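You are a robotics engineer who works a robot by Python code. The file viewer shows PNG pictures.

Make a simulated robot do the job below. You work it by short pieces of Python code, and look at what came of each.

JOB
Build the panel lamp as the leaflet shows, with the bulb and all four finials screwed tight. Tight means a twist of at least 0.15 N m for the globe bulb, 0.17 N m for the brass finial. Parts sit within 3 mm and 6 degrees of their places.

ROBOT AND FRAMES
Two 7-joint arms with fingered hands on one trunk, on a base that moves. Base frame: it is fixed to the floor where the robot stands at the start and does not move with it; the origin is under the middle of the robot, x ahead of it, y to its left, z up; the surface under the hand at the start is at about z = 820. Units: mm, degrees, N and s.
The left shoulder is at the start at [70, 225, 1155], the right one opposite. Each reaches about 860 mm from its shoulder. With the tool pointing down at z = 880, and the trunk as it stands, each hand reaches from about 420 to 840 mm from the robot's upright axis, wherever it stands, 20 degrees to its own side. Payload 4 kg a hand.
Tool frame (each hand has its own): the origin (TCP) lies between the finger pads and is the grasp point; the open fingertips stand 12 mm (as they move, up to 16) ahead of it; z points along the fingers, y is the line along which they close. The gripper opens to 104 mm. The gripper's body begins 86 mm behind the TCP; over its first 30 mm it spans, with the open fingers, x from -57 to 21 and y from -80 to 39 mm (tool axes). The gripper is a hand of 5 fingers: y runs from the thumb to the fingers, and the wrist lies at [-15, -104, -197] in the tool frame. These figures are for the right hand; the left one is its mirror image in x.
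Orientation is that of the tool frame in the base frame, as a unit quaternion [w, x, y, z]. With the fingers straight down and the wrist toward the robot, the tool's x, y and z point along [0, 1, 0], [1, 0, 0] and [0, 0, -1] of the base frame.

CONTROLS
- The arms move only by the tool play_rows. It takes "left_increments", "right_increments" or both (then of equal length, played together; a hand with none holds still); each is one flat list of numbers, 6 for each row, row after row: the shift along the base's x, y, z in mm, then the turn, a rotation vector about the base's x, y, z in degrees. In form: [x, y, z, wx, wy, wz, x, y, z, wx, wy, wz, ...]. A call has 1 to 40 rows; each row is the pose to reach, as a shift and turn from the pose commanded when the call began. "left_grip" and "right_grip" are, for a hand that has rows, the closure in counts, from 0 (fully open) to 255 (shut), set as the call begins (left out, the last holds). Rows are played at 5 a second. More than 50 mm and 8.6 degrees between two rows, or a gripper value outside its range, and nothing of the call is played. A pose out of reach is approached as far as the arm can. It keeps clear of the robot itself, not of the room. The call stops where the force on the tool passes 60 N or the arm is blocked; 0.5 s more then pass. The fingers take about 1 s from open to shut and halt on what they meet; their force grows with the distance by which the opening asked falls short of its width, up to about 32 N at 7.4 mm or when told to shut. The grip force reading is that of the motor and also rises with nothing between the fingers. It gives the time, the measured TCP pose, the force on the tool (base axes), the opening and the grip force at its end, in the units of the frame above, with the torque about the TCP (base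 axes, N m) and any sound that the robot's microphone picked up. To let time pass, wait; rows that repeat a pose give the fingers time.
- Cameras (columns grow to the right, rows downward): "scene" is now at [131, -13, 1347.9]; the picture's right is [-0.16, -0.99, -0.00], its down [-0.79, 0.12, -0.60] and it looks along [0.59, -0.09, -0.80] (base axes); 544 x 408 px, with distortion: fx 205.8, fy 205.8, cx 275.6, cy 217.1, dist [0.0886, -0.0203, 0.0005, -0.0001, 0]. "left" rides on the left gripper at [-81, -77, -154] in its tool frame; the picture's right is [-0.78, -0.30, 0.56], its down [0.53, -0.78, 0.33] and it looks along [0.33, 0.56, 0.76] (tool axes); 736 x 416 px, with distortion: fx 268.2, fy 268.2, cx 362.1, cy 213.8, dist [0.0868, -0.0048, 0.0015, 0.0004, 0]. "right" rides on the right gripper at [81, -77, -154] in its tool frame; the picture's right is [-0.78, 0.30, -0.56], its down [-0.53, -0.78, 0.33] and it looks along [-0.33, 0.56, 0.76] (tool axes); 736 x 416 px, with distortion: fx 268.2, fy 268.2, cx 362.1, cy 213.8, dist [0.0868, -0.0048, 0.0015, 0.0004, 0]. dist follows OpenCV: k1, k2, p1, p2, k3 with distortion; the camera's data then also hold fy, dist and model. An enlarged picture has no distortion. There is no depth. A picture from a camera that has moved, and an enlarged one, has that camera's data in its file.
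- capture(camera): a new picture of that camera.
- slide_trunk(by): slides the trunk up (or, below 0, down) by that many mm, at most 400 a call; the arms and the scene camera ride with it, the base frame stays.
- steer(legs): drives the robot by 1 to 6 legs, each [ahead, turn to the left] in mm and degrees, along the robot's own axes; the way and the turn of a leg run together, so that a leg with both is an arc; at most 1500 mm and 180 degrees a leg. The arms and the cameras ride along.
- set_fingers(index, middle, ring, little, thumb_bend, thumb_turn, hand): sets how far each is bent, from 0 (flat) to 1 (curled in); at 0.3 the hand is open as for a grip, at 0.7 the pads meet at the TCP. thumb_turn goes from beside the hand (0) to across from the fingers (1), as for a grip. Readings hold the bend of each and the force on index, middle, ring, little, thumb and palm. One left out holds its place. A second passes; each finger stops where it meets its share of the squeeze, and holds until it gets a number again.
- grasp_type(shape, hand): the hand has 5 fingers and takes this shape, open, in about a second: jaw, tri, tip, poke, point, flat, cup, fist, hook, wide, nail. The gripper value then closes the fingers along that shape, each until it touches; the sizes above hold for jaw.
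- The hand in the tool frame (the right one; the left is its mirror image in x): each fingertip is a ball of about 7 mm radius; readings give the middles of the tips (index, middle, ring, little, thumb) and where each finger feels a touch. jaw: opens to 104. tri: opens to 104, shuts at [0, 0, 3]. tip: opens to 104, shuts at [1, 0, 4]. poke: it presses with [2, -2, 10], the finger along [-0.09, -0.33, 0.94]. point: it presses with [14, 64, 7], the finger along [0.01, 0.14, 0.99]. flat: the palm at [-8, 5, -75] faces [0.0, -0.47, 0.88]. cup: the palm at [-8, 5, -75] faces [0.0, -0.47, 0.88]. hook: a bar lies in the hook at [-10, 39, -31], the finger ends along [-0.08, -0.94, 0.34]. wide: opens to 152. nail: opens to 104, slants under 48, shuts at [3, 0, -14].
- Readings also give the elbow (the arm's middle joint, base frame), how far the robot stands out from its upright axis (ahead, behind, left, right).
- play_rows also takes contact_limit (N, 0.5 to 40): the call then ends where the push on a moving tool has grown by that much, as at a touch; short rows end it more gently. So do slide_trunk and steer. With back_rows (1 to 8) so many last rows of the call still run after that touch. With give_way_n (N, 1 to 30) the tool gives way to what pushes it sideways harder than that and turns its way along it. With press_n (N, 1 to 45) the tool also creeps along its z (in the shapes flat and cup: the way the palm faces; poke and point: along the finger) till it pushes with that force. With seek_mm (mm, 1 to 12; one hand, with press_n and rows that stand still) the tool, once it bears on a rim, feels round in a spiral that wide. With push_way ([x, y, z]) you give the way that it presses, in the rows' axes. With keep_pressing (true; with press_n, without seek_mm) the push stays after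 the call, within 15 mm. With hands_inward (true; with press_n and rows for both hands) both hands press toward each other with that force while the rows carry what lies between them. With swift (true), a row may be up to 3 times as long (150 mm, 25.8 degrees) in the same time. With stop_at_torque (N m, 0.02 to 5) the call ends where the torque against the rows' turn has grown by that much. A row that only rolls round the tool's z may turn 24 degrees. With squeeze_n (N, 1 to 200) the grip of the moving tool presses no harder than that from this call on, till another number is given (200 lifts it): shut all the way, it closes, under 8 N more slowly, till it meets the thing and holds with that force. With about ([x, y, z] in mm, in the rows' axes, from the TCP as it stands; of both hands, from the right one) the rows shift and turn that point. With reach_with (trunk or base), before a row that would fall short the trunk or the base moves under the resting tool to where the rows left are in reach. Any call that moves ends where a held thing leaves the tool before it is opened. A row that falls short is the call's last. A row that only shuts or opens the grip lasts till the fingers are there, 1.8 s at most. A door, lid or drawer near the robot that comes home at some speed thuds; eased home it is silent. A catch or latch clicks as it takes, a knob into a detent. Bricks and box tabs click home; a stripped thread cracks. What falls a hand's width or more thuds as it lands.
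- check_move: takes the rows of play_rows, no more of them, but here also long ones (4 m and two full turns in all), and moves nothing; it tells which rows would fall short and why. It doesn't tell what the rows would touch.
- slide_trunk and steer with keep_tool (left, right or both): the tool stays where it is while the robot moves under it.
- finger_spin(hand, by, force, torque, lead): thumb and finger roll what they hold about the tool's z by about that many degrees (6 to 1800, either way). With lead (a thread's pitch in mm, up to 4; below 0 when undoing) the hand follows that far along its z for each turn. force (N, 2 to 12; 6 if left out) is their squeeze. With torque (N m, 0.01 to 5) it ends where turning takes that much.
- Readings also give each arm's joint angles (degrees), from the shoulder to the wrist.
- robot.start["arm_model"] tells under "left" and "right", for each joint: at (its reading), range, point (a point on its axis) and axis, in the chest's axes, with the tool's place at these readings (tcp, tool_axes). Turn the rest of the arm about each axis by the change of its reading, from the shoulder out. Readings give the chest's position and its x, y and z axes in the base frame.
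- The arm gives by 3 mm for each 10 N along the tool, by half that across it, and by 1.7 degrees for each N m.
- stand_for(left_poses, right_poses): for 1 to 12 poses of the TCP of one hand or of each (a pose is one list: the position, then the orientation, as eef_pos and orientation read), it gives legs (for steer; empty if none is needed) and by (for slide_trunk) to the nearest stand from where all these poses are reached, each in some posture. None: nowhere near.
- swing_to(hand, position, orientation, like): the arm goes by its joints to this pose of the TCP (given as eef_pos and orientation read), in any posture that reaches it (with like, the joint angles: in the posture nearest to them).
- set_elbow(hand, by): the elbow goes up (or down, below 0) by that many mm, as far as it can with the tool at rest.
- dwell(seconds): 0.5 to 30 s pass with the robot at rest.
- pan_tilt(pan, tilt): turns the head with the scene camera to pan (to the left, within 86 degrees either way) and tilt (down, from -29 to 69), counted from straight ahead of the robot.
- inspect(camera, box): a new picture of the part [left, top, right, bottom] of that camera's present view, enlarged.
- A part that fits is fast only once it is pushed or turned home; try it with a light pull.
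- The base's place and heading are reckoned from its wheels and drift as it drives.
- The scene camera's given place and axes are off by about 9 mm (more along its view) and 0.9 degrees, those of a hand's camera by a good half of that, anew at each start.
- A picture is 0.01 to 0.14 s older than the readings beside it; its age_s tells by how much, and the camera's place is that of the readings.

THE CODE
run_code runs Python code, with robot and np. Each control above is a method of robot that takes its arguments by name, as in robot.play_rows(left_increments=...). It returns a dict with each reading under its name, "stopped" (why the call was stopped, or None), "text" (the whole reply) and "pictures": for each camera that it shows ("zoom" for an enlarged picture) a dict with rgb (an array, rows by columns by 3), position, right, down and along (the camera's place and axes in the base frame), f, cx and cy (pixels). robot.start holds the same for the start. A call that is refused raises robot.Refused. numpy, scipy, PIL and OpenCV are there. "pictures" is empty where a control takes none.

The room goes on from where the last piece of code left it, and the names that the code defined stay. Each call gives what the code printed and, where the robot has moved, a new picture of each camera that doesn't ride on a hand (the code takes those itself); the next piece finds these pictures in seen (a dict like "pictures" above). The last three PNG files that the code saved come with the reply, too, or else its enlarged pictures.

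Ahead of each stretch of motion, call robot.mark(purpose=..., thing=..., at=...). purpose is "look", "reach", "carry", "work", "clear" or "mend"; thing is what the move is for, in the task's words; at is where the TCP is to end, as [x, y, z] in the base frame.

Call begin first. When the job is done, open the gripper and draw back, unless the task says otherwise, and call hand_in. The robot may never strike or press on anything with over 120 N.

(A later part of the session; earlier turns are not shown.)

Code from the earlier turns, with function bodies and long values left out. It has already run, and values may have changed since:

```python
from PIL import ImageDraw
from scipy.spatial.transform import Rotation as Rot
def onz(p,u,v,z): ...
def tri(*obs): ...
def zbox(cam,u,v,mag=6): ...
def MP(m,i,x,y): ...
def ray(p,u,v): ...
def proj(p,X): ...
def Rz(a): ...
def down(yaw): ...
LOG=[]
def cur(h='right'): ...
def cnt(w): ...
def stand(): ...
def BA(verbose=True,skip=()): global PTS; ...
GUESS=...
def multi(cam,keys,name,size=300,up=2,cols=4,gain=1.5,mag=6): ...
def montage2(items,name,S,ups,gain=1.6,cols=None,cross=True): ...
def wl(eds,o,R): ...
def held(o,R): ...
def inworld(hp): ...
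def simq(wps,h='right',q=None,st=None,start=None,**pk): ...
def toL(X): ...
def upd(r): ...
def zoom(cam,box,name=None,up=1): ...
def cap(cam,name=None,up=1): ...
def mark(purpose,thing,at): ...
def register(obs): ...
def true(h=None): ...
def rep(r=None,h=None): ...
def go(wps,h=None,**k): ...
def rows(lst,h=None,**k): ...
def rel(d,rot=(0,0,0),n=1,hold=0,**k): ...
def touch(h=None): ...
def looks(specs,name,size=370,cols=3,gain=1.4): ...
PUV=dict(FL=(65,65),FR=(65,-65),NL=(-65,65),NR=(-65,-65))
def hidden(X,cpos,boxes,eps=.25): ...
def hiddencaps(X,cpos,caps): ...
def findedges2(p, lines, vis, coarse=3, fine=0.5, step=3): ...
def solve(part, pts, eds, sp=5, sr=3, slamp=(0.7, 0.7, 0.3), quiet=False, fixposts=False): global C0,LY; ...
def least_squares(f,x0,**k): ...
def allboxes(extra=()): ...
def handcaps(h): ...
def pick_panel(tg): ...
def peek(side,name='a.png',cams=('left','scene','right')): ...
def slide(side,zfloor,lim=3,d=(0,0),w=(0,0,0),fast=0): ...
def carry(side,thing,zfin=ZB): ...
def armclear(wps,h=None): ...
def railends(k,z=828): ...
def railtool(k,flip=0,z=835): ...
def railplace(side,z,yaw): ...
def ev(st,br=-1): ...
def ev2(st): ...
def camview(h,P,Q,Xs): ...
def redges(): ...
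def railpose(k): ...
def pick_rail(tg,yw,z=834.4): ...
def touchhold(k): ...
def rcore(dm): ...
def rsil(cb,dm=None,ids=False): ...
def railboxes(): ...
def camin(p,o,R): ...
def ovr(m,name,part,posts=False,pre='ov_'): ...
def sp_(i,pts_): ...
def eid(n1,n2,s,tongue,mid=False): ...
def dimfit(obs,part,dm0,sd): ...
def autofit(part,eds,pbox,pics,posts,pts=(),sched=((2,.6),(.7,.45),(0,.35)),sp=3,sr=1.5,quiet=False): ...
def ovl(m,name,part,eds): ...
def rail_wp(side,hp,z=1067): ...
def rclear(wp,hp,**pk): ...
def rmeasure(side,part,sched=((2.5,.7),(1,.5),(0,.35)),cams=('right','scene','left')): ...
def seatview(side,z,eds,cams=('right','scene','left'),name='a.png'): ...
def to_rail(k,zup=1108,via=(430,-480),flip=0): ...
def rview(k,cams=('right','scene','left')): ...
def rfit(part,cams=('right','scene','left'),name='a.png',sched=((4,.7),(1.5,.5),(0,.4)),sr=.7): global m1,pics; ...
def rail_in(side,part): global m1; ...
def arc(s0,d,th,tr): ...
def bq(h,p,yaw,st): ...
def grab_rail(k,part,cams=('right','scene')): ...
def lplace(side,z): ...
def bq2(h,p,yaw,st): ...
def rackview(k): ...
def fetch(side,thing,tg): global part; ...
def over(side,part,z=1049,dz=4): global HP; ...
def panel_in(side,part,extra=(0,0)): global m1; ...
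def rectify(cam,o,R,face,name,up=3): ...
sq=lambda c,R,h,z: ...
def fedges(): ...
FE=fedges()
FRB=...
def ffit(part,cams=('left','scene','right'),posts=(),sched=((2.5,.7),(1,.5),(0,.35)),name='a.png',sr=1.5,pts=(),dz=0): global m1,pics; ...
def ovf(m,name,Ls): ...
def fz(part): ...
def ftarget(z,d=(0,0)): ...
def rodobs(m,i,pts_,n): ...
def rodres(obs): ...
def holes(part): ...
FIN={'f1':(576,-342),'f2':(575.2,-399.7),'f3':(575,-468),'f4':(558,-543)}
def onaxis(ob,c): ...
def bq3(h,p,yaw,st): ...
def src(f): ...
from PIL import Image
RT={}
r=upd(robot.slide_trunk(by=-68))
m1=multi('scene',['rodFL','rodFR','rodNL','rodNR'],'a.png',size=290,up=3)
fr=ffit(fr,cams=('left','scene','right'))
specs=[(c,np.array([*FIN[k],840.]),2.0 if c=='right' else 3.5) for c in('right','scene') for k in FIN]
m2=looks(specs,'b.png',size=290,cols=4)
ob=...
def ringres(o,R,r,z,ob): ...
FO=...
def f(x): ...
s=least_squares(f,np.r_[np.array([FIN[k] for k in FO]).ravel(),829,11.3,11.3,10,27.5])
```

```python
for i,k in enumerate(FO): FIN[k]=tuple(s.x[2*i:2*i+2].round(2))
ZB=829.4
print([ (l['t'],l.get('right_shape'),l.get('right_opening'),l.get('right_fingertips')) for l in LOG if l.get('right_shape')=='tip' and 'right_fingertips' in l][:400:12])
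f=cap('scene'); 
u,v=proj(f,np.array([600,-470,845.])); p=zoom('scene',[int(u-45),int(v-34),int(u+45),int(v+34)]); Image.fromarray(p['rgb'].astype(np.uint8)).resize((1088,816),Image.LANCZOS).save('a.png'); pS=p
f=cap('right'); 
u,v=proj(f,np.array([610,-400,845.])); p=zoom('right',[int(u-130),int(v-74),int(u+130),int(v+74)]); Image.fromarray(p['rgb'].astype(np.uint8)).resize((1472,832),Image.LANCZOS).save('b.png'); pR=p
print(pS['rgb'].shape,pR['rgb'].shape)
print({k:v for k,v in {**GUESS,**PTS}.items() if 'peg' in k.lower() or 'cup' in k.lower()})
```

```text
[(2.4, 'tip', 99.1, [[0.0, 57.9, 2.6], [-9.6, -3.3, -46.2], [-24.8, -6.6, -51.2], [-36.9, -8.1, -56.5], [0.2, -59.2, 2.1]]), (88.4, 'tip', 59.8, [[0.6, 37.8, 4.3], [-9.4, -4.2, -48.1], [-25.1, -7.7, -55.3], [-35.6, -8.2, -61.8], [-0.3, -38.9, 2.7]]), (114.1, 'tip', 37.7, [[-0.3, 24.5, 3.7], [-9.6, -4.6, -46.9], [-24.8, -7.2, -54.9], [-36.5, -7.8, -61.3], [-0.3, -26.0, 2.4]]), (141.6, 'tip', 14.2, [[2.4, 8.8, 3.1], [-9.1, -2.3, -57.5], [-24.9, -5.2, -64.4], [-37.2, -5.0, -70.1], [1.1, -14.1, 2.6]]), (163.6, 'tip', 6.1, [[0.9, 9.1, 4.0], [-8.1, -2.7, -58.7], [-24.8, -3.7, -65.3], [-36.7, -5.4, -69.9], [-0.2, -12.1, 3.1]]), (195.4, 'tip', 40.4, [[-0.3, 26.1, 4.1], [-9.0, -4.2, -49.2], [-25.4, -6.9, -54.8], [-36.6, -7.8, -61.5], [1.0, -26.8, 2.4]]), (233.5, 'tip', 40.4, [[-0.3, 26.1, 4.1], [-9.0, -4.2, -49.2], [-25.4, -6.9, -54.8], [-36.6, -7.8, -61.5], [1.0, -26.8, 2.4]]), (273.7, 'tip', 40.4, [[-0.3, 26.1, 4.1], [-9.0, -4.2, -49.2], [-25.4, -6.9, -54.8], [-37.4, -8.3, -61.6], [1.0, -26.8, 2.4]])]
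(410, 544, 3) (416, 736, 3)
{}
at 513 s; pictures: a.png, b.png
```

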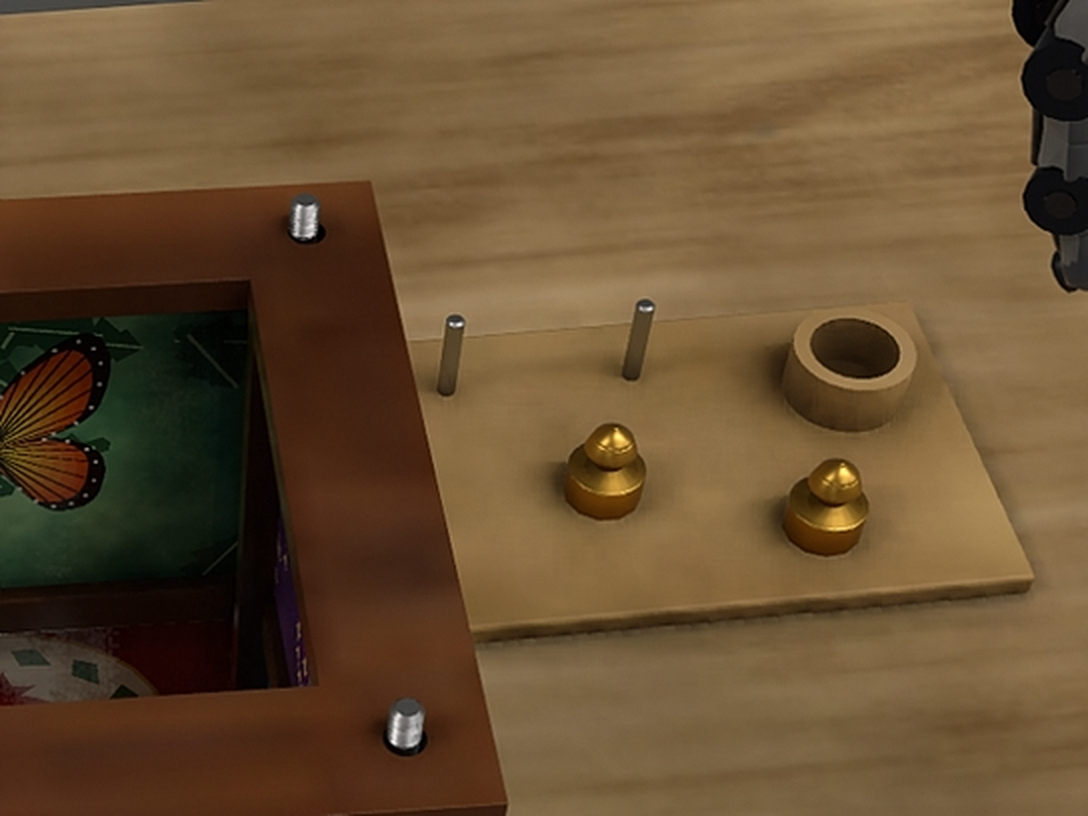

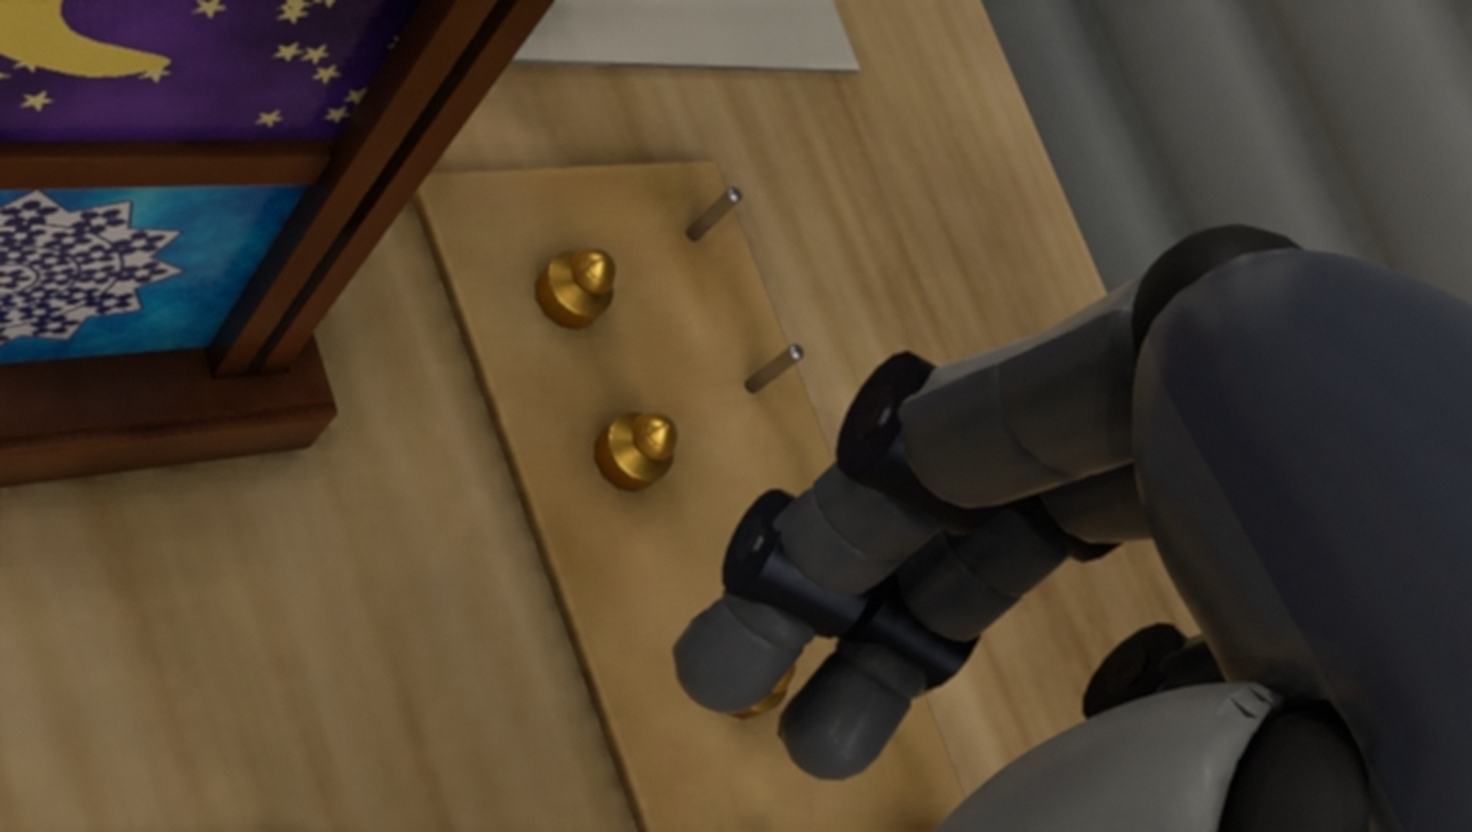

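```python
PEG=[]
for p,b,t in[(pR,(693,236),(734,195)),(pR,(752,388),(796,352)),(pS,(447,392),(455,321)),(pS,(631,376),(645,304))]:
    X=onz(p,b[0]/2,b[1]/2,ZB); z=onaxis((p,t[0]/2,t[1]/2),X[:2]); PEG.append(X[:2]); print(X.round(1),z)
CUP=onz(pS,845/2,395/2,ZB); print(CUP,onaxis((pS,853/2,350/2),CUP[:2]))
mark('reach','brass finial',[*FIN['f4'],841])
r=upd(robot.grasp_type(shape='tip',hand='right')); rep(r); touch()
```

```text
[ 637.3 -327.2  829.4] (np.float64(857.8), np.float64(0.5))
[ 635.  -387.1  829.4] (np.float64(857.9), np.float64(0.7))
[ 632.2 -446.5  829.4] (np.float64(859.0), np.float64(0.6))
[ 630.  -506.3  829.4] (np.float64(859.4), np.float64(0.5))
[ 610.81 -571.02  829.4 ] (np.float64(847.9), np.float64(1.8))
t=513.5 stop=None pos=[ 395.43 -513.13 1071.9 ] ypr=[41.79  0.07 -0.41] F=[-0.3, 0.5, 0.3] T=[0.0, 0.02, -0.01] open=99.2 gf=0.1 ff=[0.1, 0.1, 0.1, 0.0, 0.0, 0.1] q=[80, 78, -65, 121, 95, -67, 1] chest=1197.6
['right_fingertips: [[1.1, 57.8, 2.2], [-9.4, -3.7, -42.7], [-25.1, -7.0, -55.5], [-37.2, -8.2, -62.0], [0.9, -57.5, 2.3]]']
at 514 s; pictures: scene
```

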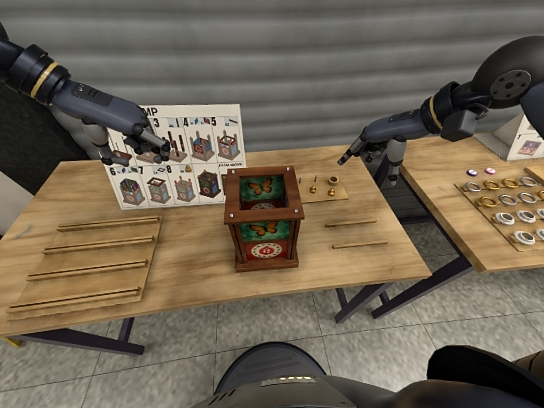

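```python
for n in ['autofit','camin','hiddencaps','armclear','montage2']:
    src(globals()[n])
print(FRB, FE[:3])
P4=np.array([*FIN['f4'],ZB+12])
wps=[(P4+[-25,0,90],down(85)),(P4+[0,0,45],down(90)),(P4+[0,0,5],down(90))]
print(simq(wps)[[0,3,6,-1]].round()); go(wps,check=True)
```

```text
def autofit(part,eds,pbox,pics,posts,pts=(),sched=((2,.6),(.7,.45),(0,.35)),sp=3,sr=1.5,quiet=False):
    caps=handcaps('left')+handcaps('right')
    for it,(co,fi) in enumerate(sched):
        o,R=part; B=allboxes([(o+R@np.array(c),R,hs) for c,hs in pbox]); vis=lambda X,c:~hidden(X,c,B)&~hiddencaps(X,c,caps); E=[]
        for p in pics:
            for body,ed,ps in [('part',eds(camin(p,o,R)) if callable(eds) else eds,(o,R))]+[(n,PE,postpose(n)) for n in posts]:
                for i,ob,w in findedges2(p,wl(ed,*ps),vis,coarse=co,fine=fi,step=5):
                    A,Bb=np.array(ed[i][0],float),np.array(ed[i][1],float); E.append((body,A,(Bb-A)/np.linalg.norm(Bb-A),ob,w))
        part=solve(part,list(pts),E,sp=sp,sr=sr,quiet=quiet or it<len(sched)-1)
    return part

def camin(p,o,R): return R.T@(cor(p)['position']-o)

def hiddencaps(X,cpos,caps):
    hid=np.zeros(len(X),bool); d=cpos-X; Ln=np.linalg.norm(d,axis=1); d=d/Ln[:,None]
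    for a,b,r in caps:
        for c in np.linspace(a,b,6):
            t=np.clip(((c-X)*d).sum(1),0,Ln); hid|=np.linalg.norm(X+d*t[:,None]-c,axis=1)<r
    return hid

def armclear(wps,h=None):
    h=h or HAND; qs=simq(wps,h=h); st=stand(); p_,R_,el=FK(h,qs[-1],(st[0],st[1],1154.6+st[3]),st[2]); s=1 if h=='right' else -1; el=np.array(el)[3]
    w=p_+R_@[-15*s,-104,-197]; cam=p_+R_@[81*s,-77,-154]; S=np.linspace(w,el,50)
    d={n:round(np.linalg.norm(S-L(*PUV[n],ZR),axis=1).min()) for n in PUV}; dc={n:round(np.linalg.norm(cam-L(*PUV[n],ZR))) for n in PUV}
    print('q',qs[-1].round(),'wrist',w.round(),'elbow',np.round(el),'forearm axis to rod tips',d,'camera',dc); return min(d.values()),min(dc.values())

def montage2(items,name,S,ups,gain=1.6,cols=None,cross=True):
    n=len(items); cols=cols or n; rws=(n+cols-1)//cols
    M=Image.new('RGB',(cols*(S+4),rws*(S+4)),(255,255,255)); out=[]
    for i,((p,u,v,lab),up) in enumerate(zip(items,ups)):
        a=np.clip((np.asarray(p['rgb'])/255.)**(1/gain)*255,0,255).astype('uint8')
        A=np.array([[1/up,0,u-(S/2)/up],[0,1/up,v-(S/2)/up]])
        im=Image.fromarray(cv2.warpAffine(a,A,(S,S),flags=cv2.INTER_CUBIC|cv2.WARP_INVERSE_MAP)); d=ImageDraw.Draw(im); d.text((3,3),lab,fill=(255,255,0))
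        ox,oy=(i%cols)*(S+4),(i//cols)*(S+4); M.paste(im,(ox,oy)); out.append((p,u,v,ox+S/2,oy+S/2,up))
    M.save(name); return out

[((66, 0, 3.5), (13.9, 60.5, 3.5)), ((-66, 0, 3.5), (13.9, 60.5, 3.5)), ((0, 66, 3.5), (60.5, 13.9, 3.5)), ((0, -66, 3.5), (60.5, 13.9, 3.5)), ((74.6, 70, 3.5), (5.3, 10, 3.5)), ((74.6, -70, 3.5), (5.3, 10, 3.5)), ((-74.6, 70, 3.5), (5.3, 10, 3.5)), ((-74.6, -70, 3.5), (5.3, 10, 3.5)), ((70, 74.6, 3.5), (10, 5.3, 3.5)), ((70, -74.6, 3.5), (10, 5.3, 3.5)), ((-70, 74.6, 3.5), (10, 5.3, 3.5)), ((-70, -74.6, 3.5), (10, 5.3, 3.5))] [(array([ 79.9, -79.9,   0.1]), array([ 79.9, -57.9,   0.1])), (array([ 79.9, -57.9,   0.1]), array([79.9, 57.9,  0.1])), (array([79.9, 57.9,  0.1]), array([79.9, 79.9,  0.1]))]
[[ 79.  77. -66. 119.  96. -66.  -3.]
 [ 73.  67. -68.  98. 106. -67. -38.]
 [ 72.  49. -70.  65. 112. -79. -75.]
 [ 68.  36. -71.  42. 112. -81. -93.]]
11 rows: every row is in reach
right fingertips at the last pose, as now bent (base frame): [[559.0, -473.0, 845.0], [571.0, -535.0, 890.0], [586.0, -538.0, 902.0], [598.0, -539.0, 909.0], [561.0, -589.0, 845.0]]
at 514 s; pictures: scene
```

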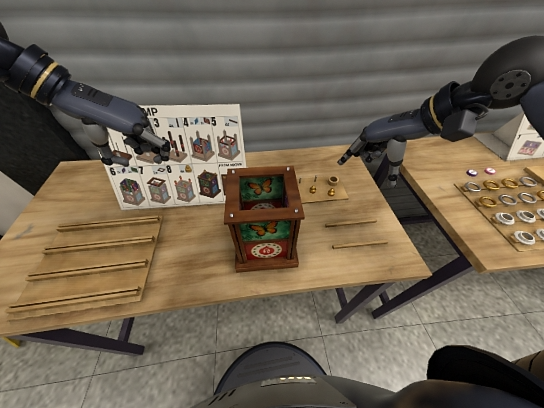

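```python
mark('reach','brass finial',P4)
go(wps,grip=cnt(38),squeeze_n=6); touch()
def FINE(cb):
    # edges of a finial as seen from cb (camera in body axes)
    a0=np.arctan2(cb[1],cb[0]); E=[]
    ring=lambda r,z,a:np.array([r*np.cos(a),r*np.sin(a),z])
    A=a0+np.radians(np.linspace(-85,85,11))
    E+=[(ring(11.9,0,a),ring(11.9,0,b)) for a,b in zip(A[:-1],A[1:])]
    for sg in(-1,1): E.append((ring(11.9,0,a0+sg*np.pi/2),ring(11.9,10,a0+sg*np.pi/2)))
    A=a0+np.radians(np.linspace(-130,130,17))
    E+=[(ring(11.7,10.3,a),ring(11.7,10.3,b)) for a,b in zip(A[:-1],A[1:])]
    return E
def finlines(o,R,p):
    Ls=wl(FINE(camin(p,o,R)),o,R); Ls.append((o+R@[0,0,26.5],o+R@[0,0,27.5])); return Ls
def ovl(m,name,fn):
    im=Image.open(name).convert('RGB'); S=int(2*m[0][3])
    for p,u,v,ox,oy,up in m:
        X=np.concatenate([np.linspace(A,B,max(1,int(np.linalg.norm(B-A)/.8))) for A,B in fn(p)])
        box=(int(ox-S/2),int(oy-S/2),int(ox+S/2),int(oy+S/2)); t=im.crop(box); d=ImageDraw.Draw(t)
        for x,y in (proj(p,X)-[u,v])*up+S/2:
            if 0<x<S and 0<y<S: d.ellipse([x-.7,y-.7,x+.7,y+.7],fill=(0,255,0))
        im.paste(t,box)
    im.save('ov_'+name)
def flook(X,cams=('right','scene'),mm=60,size=520,name='a.png'):
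    fs={c:cap(c) for c in cams}; items=[];ups=[]
    for c in cams:
        u,v=proj(fs[c],X); dist=np.linalg.norm(X-fs[c]['position']); mag=6 if c=='scene' else min(6,max(2,416/(mm*268/dist*1.15)))
        p=zbox(c,u,v,mag); u,v=proj(p,X); items.append((p,u,v,c)); ups.append(dist/p['f']*size/mm)
    return montage2(items,name,size,ups,1.4,len(cams))
o=np.array([*FIN['f4'],ZB]); m1=flook(o+[0,0,12],mm=75); ovl(m1,'a.png',lambda p:finlines(o,np.eye(3),p))
print(true())
```

```text
t=516.2 stop=None pos=[ 556.28 -544.72  847.5 ] ypr=[90.02  0.23  0.11] F=[0.2, -0.2, -0.3] T=[-0.01, 0.0, -0.04] open=37.1 gf=0.1 ff=[0.1, 0.0, 0.0, 0.1, 0.0, 0.1] q=[68, 37, -71, 42, 112, -81, -93] chest=1194.8
   > right joints allow a turn about the tool's z of: [230.0, -20.0]
['right_fingertips: [[-0.5, 26.1, 3.8], [-8.7, -3.3, -47.1], [-25.1, -7.0, -55.5], [-36.2, -8.2, -61.5], [0.5, -26.8, 2.7]]']
(array([ 556.74, -544.02,  847.49]), array([[-1., -0., -0.],
       [-0.,  1.,  0.],
       [ 0.,  0., -1.]]))
at 516 s; pictures: scene, a.png, ov_a.png
```

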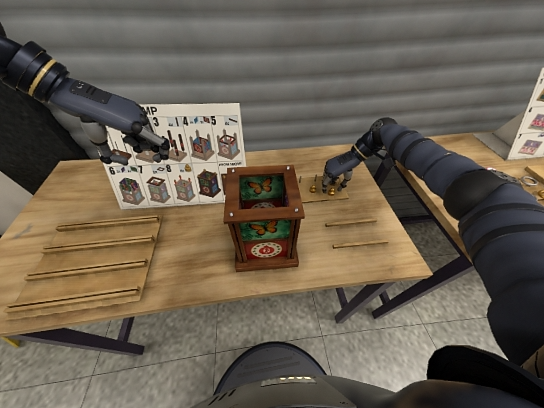

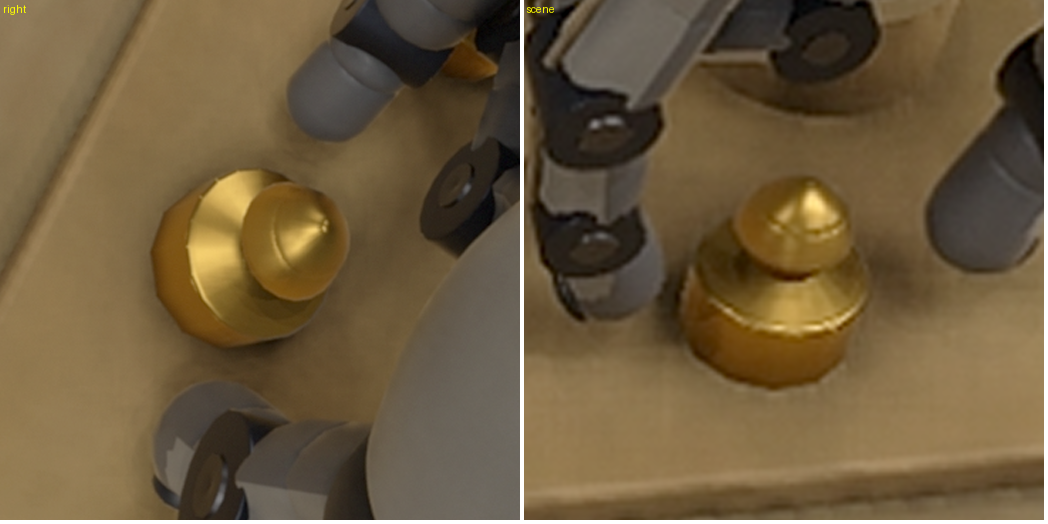

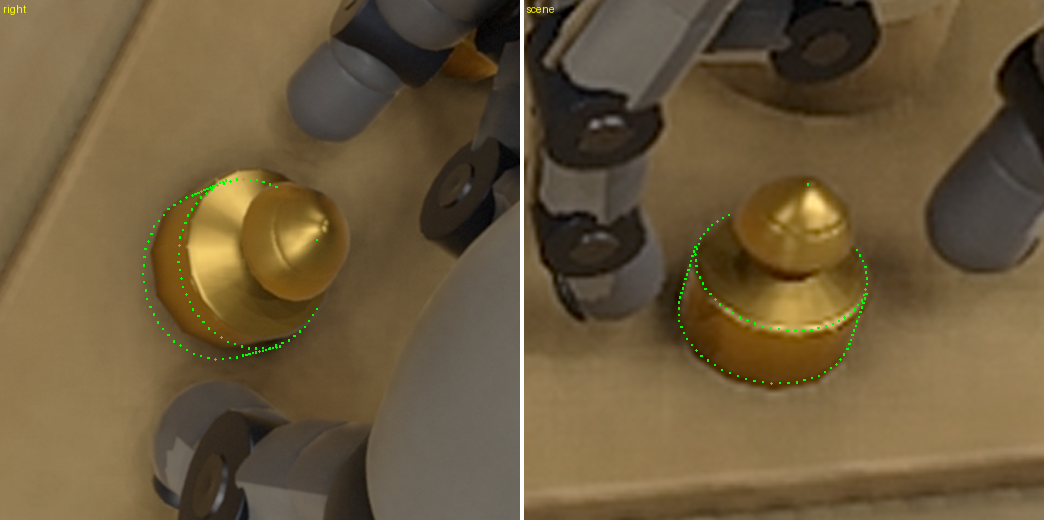

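```python
FBX=[]
def finfit(part,m,aps,sched=((1.5,.6),(.7,.45),(0,.35)),sr=.05,sp=3,name='a.png',H=27.2):
    pts=[('part',np.array([0,0,H]),MP(m,i,*q)) for i,q in aps]
    if len(aps)>1: part=solve(part,pts,[],sp=sp,sr=sr,quiet=True)
    part=autofit(part,FINE,FBX,[a[0] for a in m],(),pts=pts,sched=sched,sp=sp,sr=sr)
    ovl(m,name,lambda p:finlines(*part,p)); hp=held(*part)
    print('finial',part[0].round(2),'axis',part[1][:,2].round(3),'in tool',hp[0].round(2),'axis',hp[1][:,2].round(3),'TCP',true()[0].round(2)); return part
fin=finfit((o,np.eye(3)),m1,[(0,(324,226)),(1,(808,183))])
```

```text
lamp [ 395.27 -280.2 ] -3.93 posts {'FL': [-0.0, -0.0, -0.0], 'FR': [0.0, 0.0, -0.0], 'NL': [0.0, -0.0, 0.0], 'NR': [-0.0, -0.0, -0.0]} 
 views [('right', [-0.93, -1.17, -0.03, -0.0, 0.02, 0.0]), ('scene', [0.06, 0.07, 0.0, 0.0, -0.0, 0.01])]
 pts res [0.42 0.19]
 edges {('right', 'part'): (67, 0.11), ('scene', 'part'): (28, 0.18)}
finial [ 555.92 -543.63  829.57] axis [-0. -0.  1.] in tool [ 0.3   0.83 17.88] axis [ 0.  0. -1.] TCP [ 556.26 -544.49  847.45]
at 516 s; pictures: ov_a.png
```

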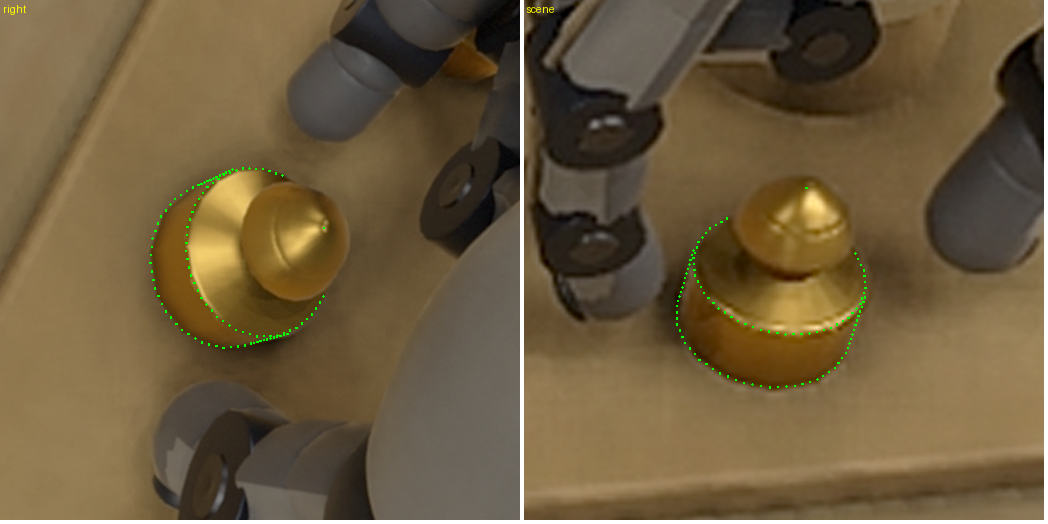

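```python
def fgrab(fin,zt=11.4):
    hp=held(*fin)[0]; P,Q=true(); d=Q@(hp-[0,-0.3,zt]); print('move',d.round(2))
    rel(d,n=2,hold=1,contact_limit=3)
    rows([[0,0,0]]*2,grip=255,squeeze_n=6); touch()
fgrab(fin)
m1=flook(fin[0]+[0,0,12],mm=75); ovl(m1,'a.png',lambda p:finlines(*fin,p))
```

```text
move [-0.32  1.14 -6.48]
t=517.2 stop=None pos=[ 555.39 -543.61  840.3 ] ypr=[89.9   0.12  0.11] F=[1.0, 0.0, 0.6] T=[0.01, 0.01, 0.0] open=37.2 gf=0.1 ff=[0.4, 0.1, 0.1, 0.1, 0.1, 0.0] q=[68, 36, -70, 42, 111, -80, -93] chest=1194.8
   > right joints allow a turn about the tool's z of: [230.0, -20.0]
t=518.9 stop=None pos=[ 555.08 -543.9   840.4 ] ypr=[89.9   0.12  0.11] F=[-0.2, 0.5, 0.9] T=[-0.02, 0.04, 0.0] open=16.5 gf=6.2 ff=[7.5, 0.0, 0.0, 0.0, 6.1, 0.0] q=[68, 36, -70, 42, 111, -80, -93] chest=1194.8
   > right joints allow a turn about the tool's z of: [230.0, -20.0]
['right_fingertips: [[-0.2, 14.5, 4.1], [-7.6, -4.4, -53.5], [-25.6, -7.1, -61.2], [-35.7, -7.7, -67.5], [0.4, -19.6, 3.2]]', 'right_touch: [[0.1, 9.4, 5.2], -, -, -, [0.7, -14.4, 1.9]]']
at 519 s; pictures: scene, a.png, ov_a.png
```

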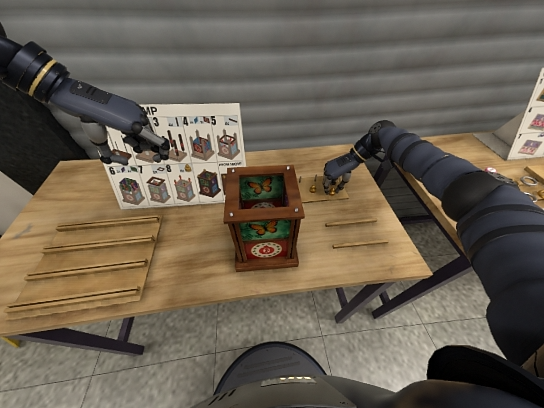

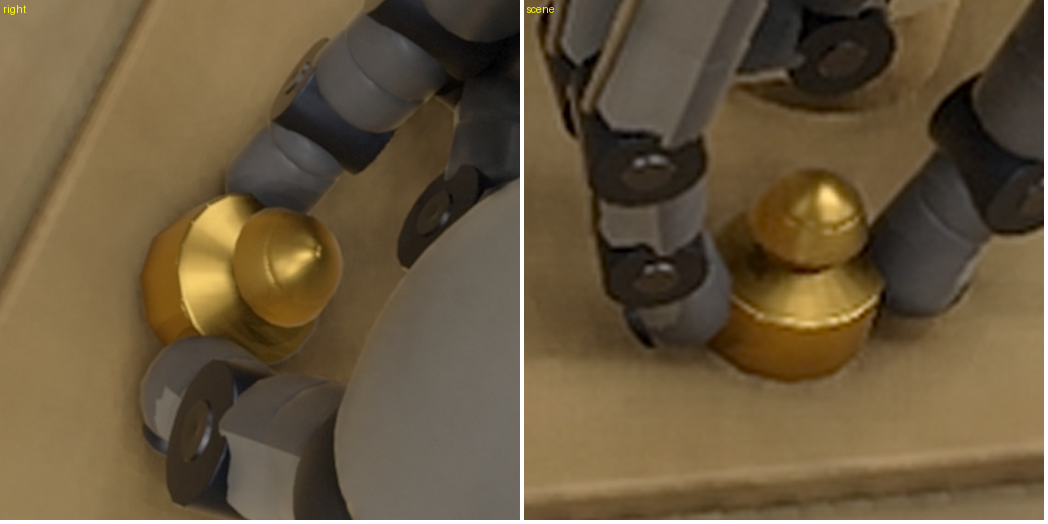

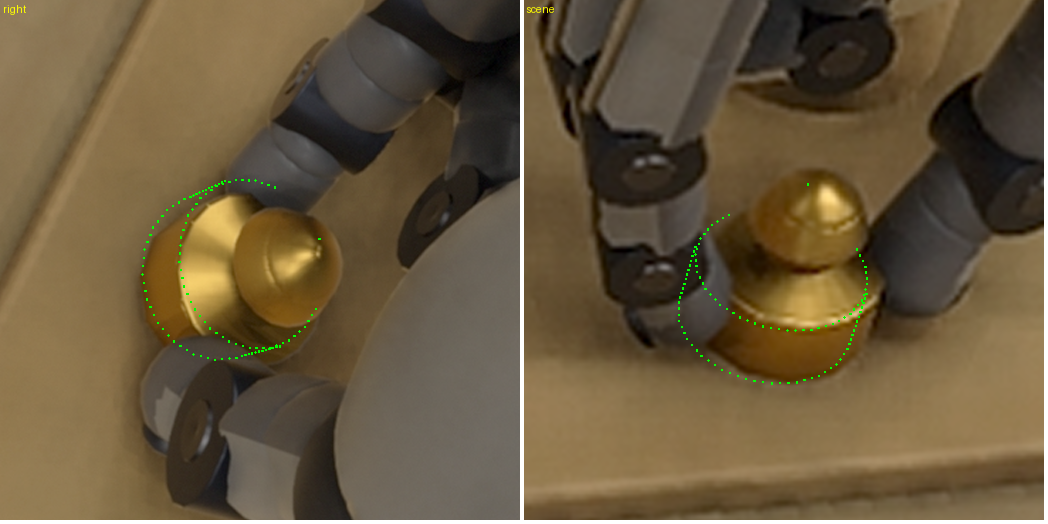

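```python
fin=finfit((fin[0]+[0,-2.5,0],np.eye(3)),m1,[(0,(317,251)),(1,(824,176))],sr=2)
hp=held(*fin); P,Q=true()
for n in RT: RT[n]=np.r_[RT[n][:2],1061.1]
def overrod(n,hp,gap,yaw=90):
    # tool pose with the finial upright, its bottom 'gap' over the rod tip
    Qd=down(yaw); return RT[n]+[0,0,gap]-Qd@hp[0],Qd
Pd,Qd=overrod('FL',hp,10)
wps=[(P+[0,0,60],Q),(np.array([535,-500,1060.]),Qd),(np.array([505,-420,1125.]),Qd),(Pd+[0,0,35],Qd),(Pd,Qd)]
print(simq(wps)[::3].round()); armclear(wps); go(wps,check=True)
```

```text
lamp [ 395.27 -280.2 ] -3.93 posts {'FL': [-0.0, -0.0, -0.0], 'FR': [0.0, 0.0, -0.0], 'NL': [0.0, -0.0, 0.0], 'NR': [-0.0, -0.0, -0.0]} 
 views [('right', [-0.1, -0.52, 0.4, -0.0, 0.01, -0.0]), ('scene', [0.01, 0.03, -0.03, 0.0, 0.0, 0.0])]
 pts res [0.28 0.24]
 edges {('right', 'part'): (45, 0.13), ('scene', 'part'): (20, 0.22)}
finial [ 556.55 -545.97  829.46] axis [-0.01  0.01  1.  ] in tool [-0.62 -2.08 11.04] axis [ 0.01  0.01 -1.  ] TCP [ 555.94 -543.93  840.51]
[[ 68.  37. -70.  44. 111. -81. -92.]
 [ 76.  43. -70.  57. 112. -86. -78.]
 [ 86.  43. -68.  67. 113. -91. -64.]
 [ 91.  39. -68.  78. 114. -88. -47.]
 [ 92.  28. -70.  83. 110. -79. -34.]
 [ 90.  22. -73.  85. 106. -74. -28.]]
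q [ 89.  22. -74.  85. 105. -73. -29.] wrist [ 479. -322. 1279.] elbow [ 319. -576. 1196.] forearm axis to rod tips {'FL': 242, 'FR': 201, 'NL': 281, 'NR': 220} camera {'FL': 208, 'FR': 197, 'NL': 200, 'NR': 190}
17 rows: every row is in reach
right fingertips at the last pose, as now bent (base frame): [[464.0, -192.0, 1078.0], [472.0, -209.0, 1136.0], [489.0, -212.0, 1143.0], [500.0, -213.0, 1149.0], [465.0, -225.0, 1079.0]]
at 519 s; pictures: scene, ov_a.png
```

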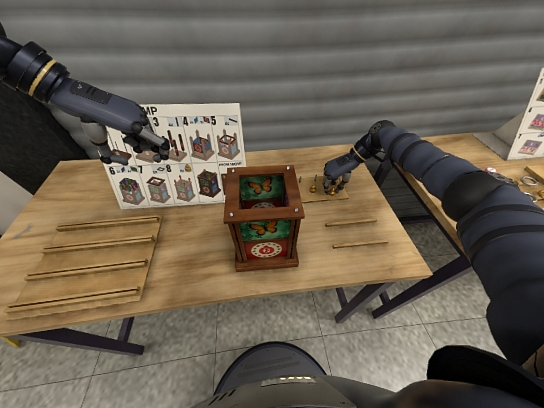

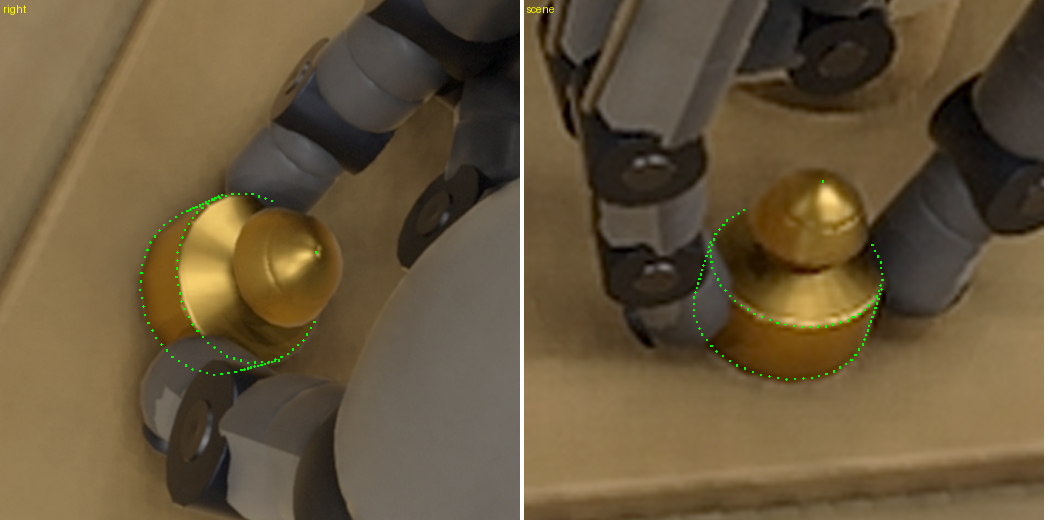

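```python
mark('carry','brass finial',Pd-[0,0,10])
go(wps,acc=12); touch()
fin=inworld(hp)
m1=flook(fin[0]+[0,0,3],cams=('right','scene','left'),mm=64,size=480); 
def rodlines(n,p=None):
    c=RT[n]; A=np.radians(np.arange(0,361,30)); R_=[c+2.0*np.array([np.cos(a),np.sin(a),0]) for a in A]
    return list(zip(R_[:-1],R_[1:]))
ovl(m1,'a.png',lambda p:finlines(*fin,p)+rodlines('FL'))
```

```text
t=522.7 stop=None pos=[ 462.79 -218.7  1082.9 ] ypr=[90.02 -0.23 -0.11] F=[0.4, 0.4, -0.3] T=[-0.01, 0.0, 0.0] open=16.4 gf=5.8 ff=[6.0, 0.0, 0.0, 0.1, 5.9, 0.0] q=[88, 22, -73, 86, 104, -74, -28] chest=1197.3
   > right joints allow a turn about the tool's z of: [200.0, -80.0]
['right_fingertips: [[-0.2, 14.5, 4.1], [-8.6, -3.3, -59.1], [-24.6, -5.0, -65.3], [-37.1, -5.1, -69.6], [0.4, -19.6, 3.2]]', 'right_touch: [[0.0, 10.1, 3.2], -, -, -, [1.2, -13.0, 1.6]]']
at 523 s; pictures: scene, a.png, ov_a.png
```

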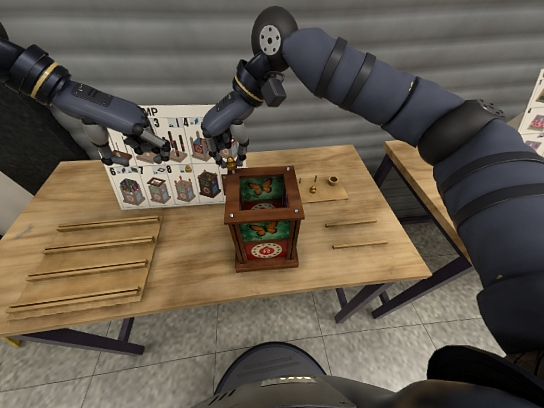

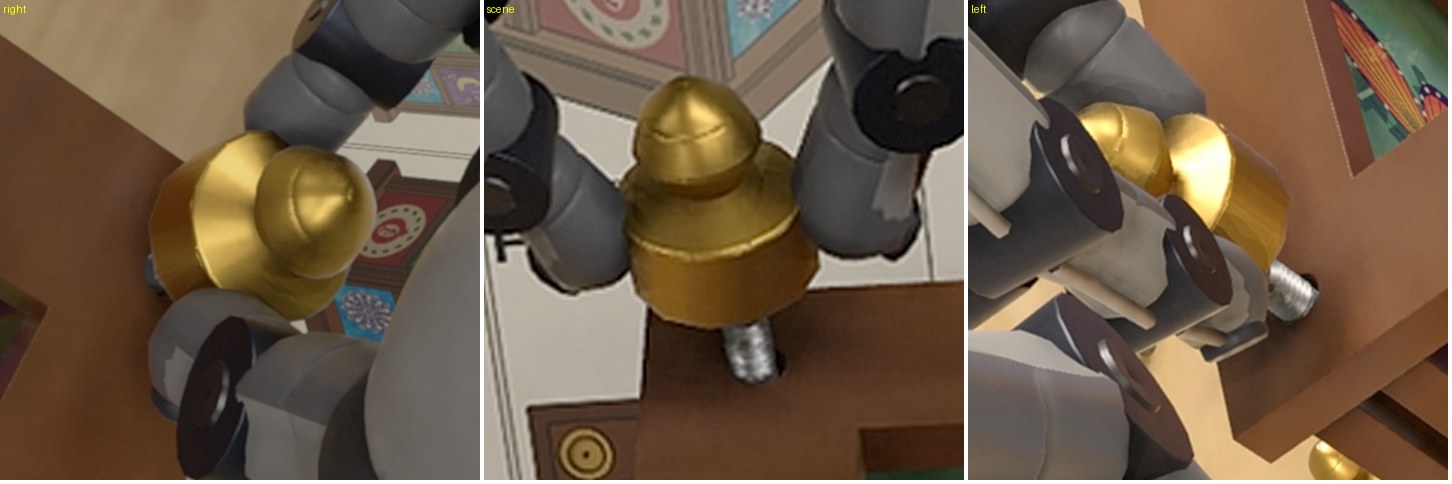

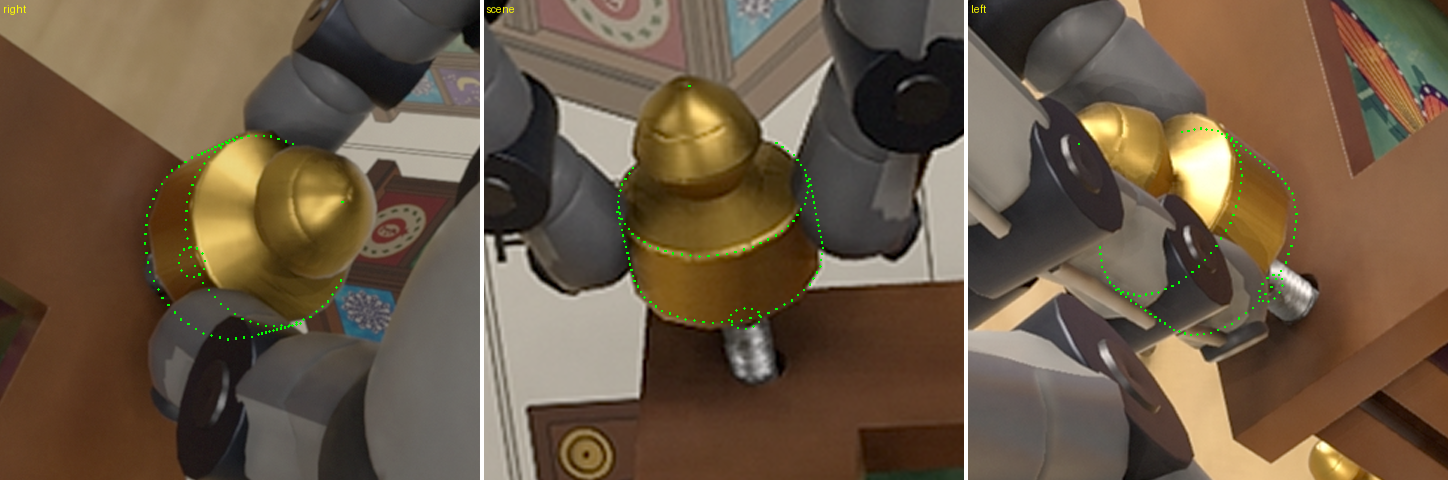

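```python
fr=(fr[0],Rz(np.degrees(Rot.from_matrix(fr[1]).as_rotvec())[2]))
def frameL():
    return [(toL(A),toL(B)) for A,B in wl(FE,*fr)]
DONE={}
def finfit2(part,m,aps,n,sched=((2,.6),(.7,.45),(0,.35)),sr=2,sp=3,name='a.png',H=27.6,extra=()):
    cams=[a[0]['cam'] for a in m]; pics=[]
    for c in cams:
        f=cap(c); W_,H_=f['rgb'].shape[1::-1]
        for k,(u_,v_) in PUV.items():
            u,v=proj(f,fr[0]+fr[1]@[u_,v_,3.5])
            if 0<u<W_ and 0<v<H_: pics.append(zbox(c,u,v,6))
    pts=[('part',np.array([0,0,H]),MP(m,i,*q)) for i,q in aps]
    caps=handcaps('left')+handcaps('right'); FL_=frameL(); B=allboxes([(fr[0]+fr[1]@np.array(c),fr[1],hs) for c,hs in FRB])
    for it,(co,fi) in enumerate(sched):
        o,R=part; E=list(extra)
        fc=[(o+R@[0,0,4],o+R@[0,0,20],13.5)]+[(X+[0,0,4],X+[0,0,20],13.5) for X in DONE.values()]
        vis1=lambda X,c:~hidden(X,c,B)&~hiddencaps(X,c,caps+fc); vis2=lambda X,c:~hiddencaps(X,c,caps)
        for p in pics:
            for i,ob,w in findedges2(p,wl(FE,*fr),vis1,coarse=co,fine=fi,step=8):
                A,Bb=FL_[i]; E.append(('lamp',A,(Bb-A)/np.linalg.norm(Bb-A),ob,w))
        if it>0:
          for a in m:
            p=a[0]; ed=FINE(camin(p,o,R))
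            for i,ob,w in findedges2(p,wl(ed,o,R),vis2,coarse=co,fine=fi,step=5):
                A,Bb=ed[i]; E.append(('part',A,(Bb-A)/np.linalg.norm(Bb-A),ob,w))
        part=solve(part,pts,E,sp=sp,sr=sr,slamp=(.001,.001,.001),fixposts=True,quiet=it<len(sched)-1)
    ovl(m,name,lambda p:finlines(*part,p)+rodlines(n)+wl(FE,*fr)); hp=held(*part)
    print('finial',part[0].round(2),'from rod tip',(part[0]-RT[n]).round(2),'tilt',np.degrees(part[1][:2,2]).round(1),'in tool',hp[0].round(2),'TCP',true()[0].round(2)); return part
fin=finfit2(fin,m1,[(0,(350,196)),(1,(685,85))],'FL',sched=((2.5,.6),(1.2,.5),(.6,.4),(0,.35)))
```

```text
lamp [ 395.27 -280.2 ] -3.93 posts {'FL': [-0.0, -0.0, -0.0], 'FR': [0.0, 0.0, -0.0], 'NL': [0.0, -0.0, 0.0], 'NR': [-0.0, -0.0, -0.0]} 
 views [('left', [-0.08, 1.77, -1.28, 0.02, 0.02, -0.04]), ('right', [-0.85, -0.63, 0.43, 0.0, -0.02, 0.1]), ('scene', [0.06, -0.06, 0.05, -0.0, 0.0, 0.0])]
 pts res [0.08 0.15]
 edges {('left', 'part'): (27, 0.09), ('left', 'lamp'): (496, 0.06), ('right', 'part'): (58, 0.16), ('right', 'lamp'): (187, 0.05), ('scene', 'part'): (18, 0.19), ('scene', 'lamp'): (568, 0.11)}
finial [ 463.88 -219.35 1070.6 ] from rod tip [-0.46  1.14  9.5 ] tilt [-1.3  0.8] in tool [-1.23 -1.9  11.36] TCP [ 462.63 -217.42 1081.95]
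at 523 s; pictures: ov_a.png
```

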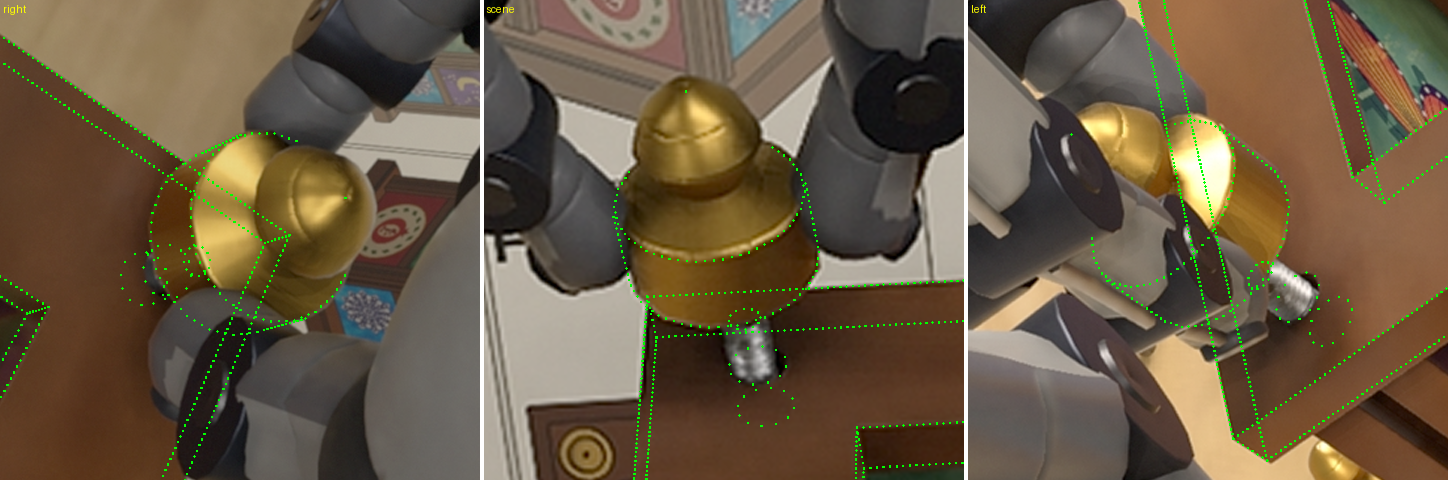

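```python
def fdown(fin,n,deep=5,lim=2.0):
    e=RT[n]-fin[0]; g=-e[2]; zs=list(np.linspace(0,g-1.5,4)[1:])+list(np.arange(g-.5,g+deep+.1,1.))
    lst=[[e[0]*min(1,(i+1)/2),e[1]*min(1,(i+1)/2),-z] for i,z in enumerate(zs)]
    r=rows(lst,contact_limit=lim); touch(); return r
hp=held(*fin)
mark('carry','brass finial',true()[0]+RT['FL']-fin[0]-[0,0,2])
fdown(fin,'FL')
fin=inworld(hp)
m1=flook(fin[0]+[0,0,8],cams=('right','scene','left'),mm=64,size=480); ovl(m1,'a.png',lambda p:finlines(*fin,p)+rodlines('FL')); print(fin[0]-RT['FL'])
```

```text
t=524.7 stop=None pos=[ 464.18 -218.82 1068.4 ] ypr=[90.02 -0.   -0.11] F=[-0.6, -0.9, 0.8] T=[0.05, 0.01, 0.03] open=16.4 gf=5.6 ff=[5.8, 0.0, 0.0, 0.0, 6.3, 0.1] q=[87, 23, -73, 86, 103, -72, -29] chest=1197.3
   > right joints allow a turn about the tool's z of: [210.0, -90.0]
['right_fingertips: [[-0.2, 14.5, 4.1], [-8.6, -3.3, -59.1], [-24.6, -5.0, -65.3], [-37.1, -5.1, -69.6], [0.4, -19.6, 3.2]]', 'right_touch: [[0.5, 8.2, 4.2], -, -, -, [1.2, -14.5, 2.8]]']
[ 0.66  0.42 -3.19]
at 525 s; pictures: scene, a.png, ov_a.png
```

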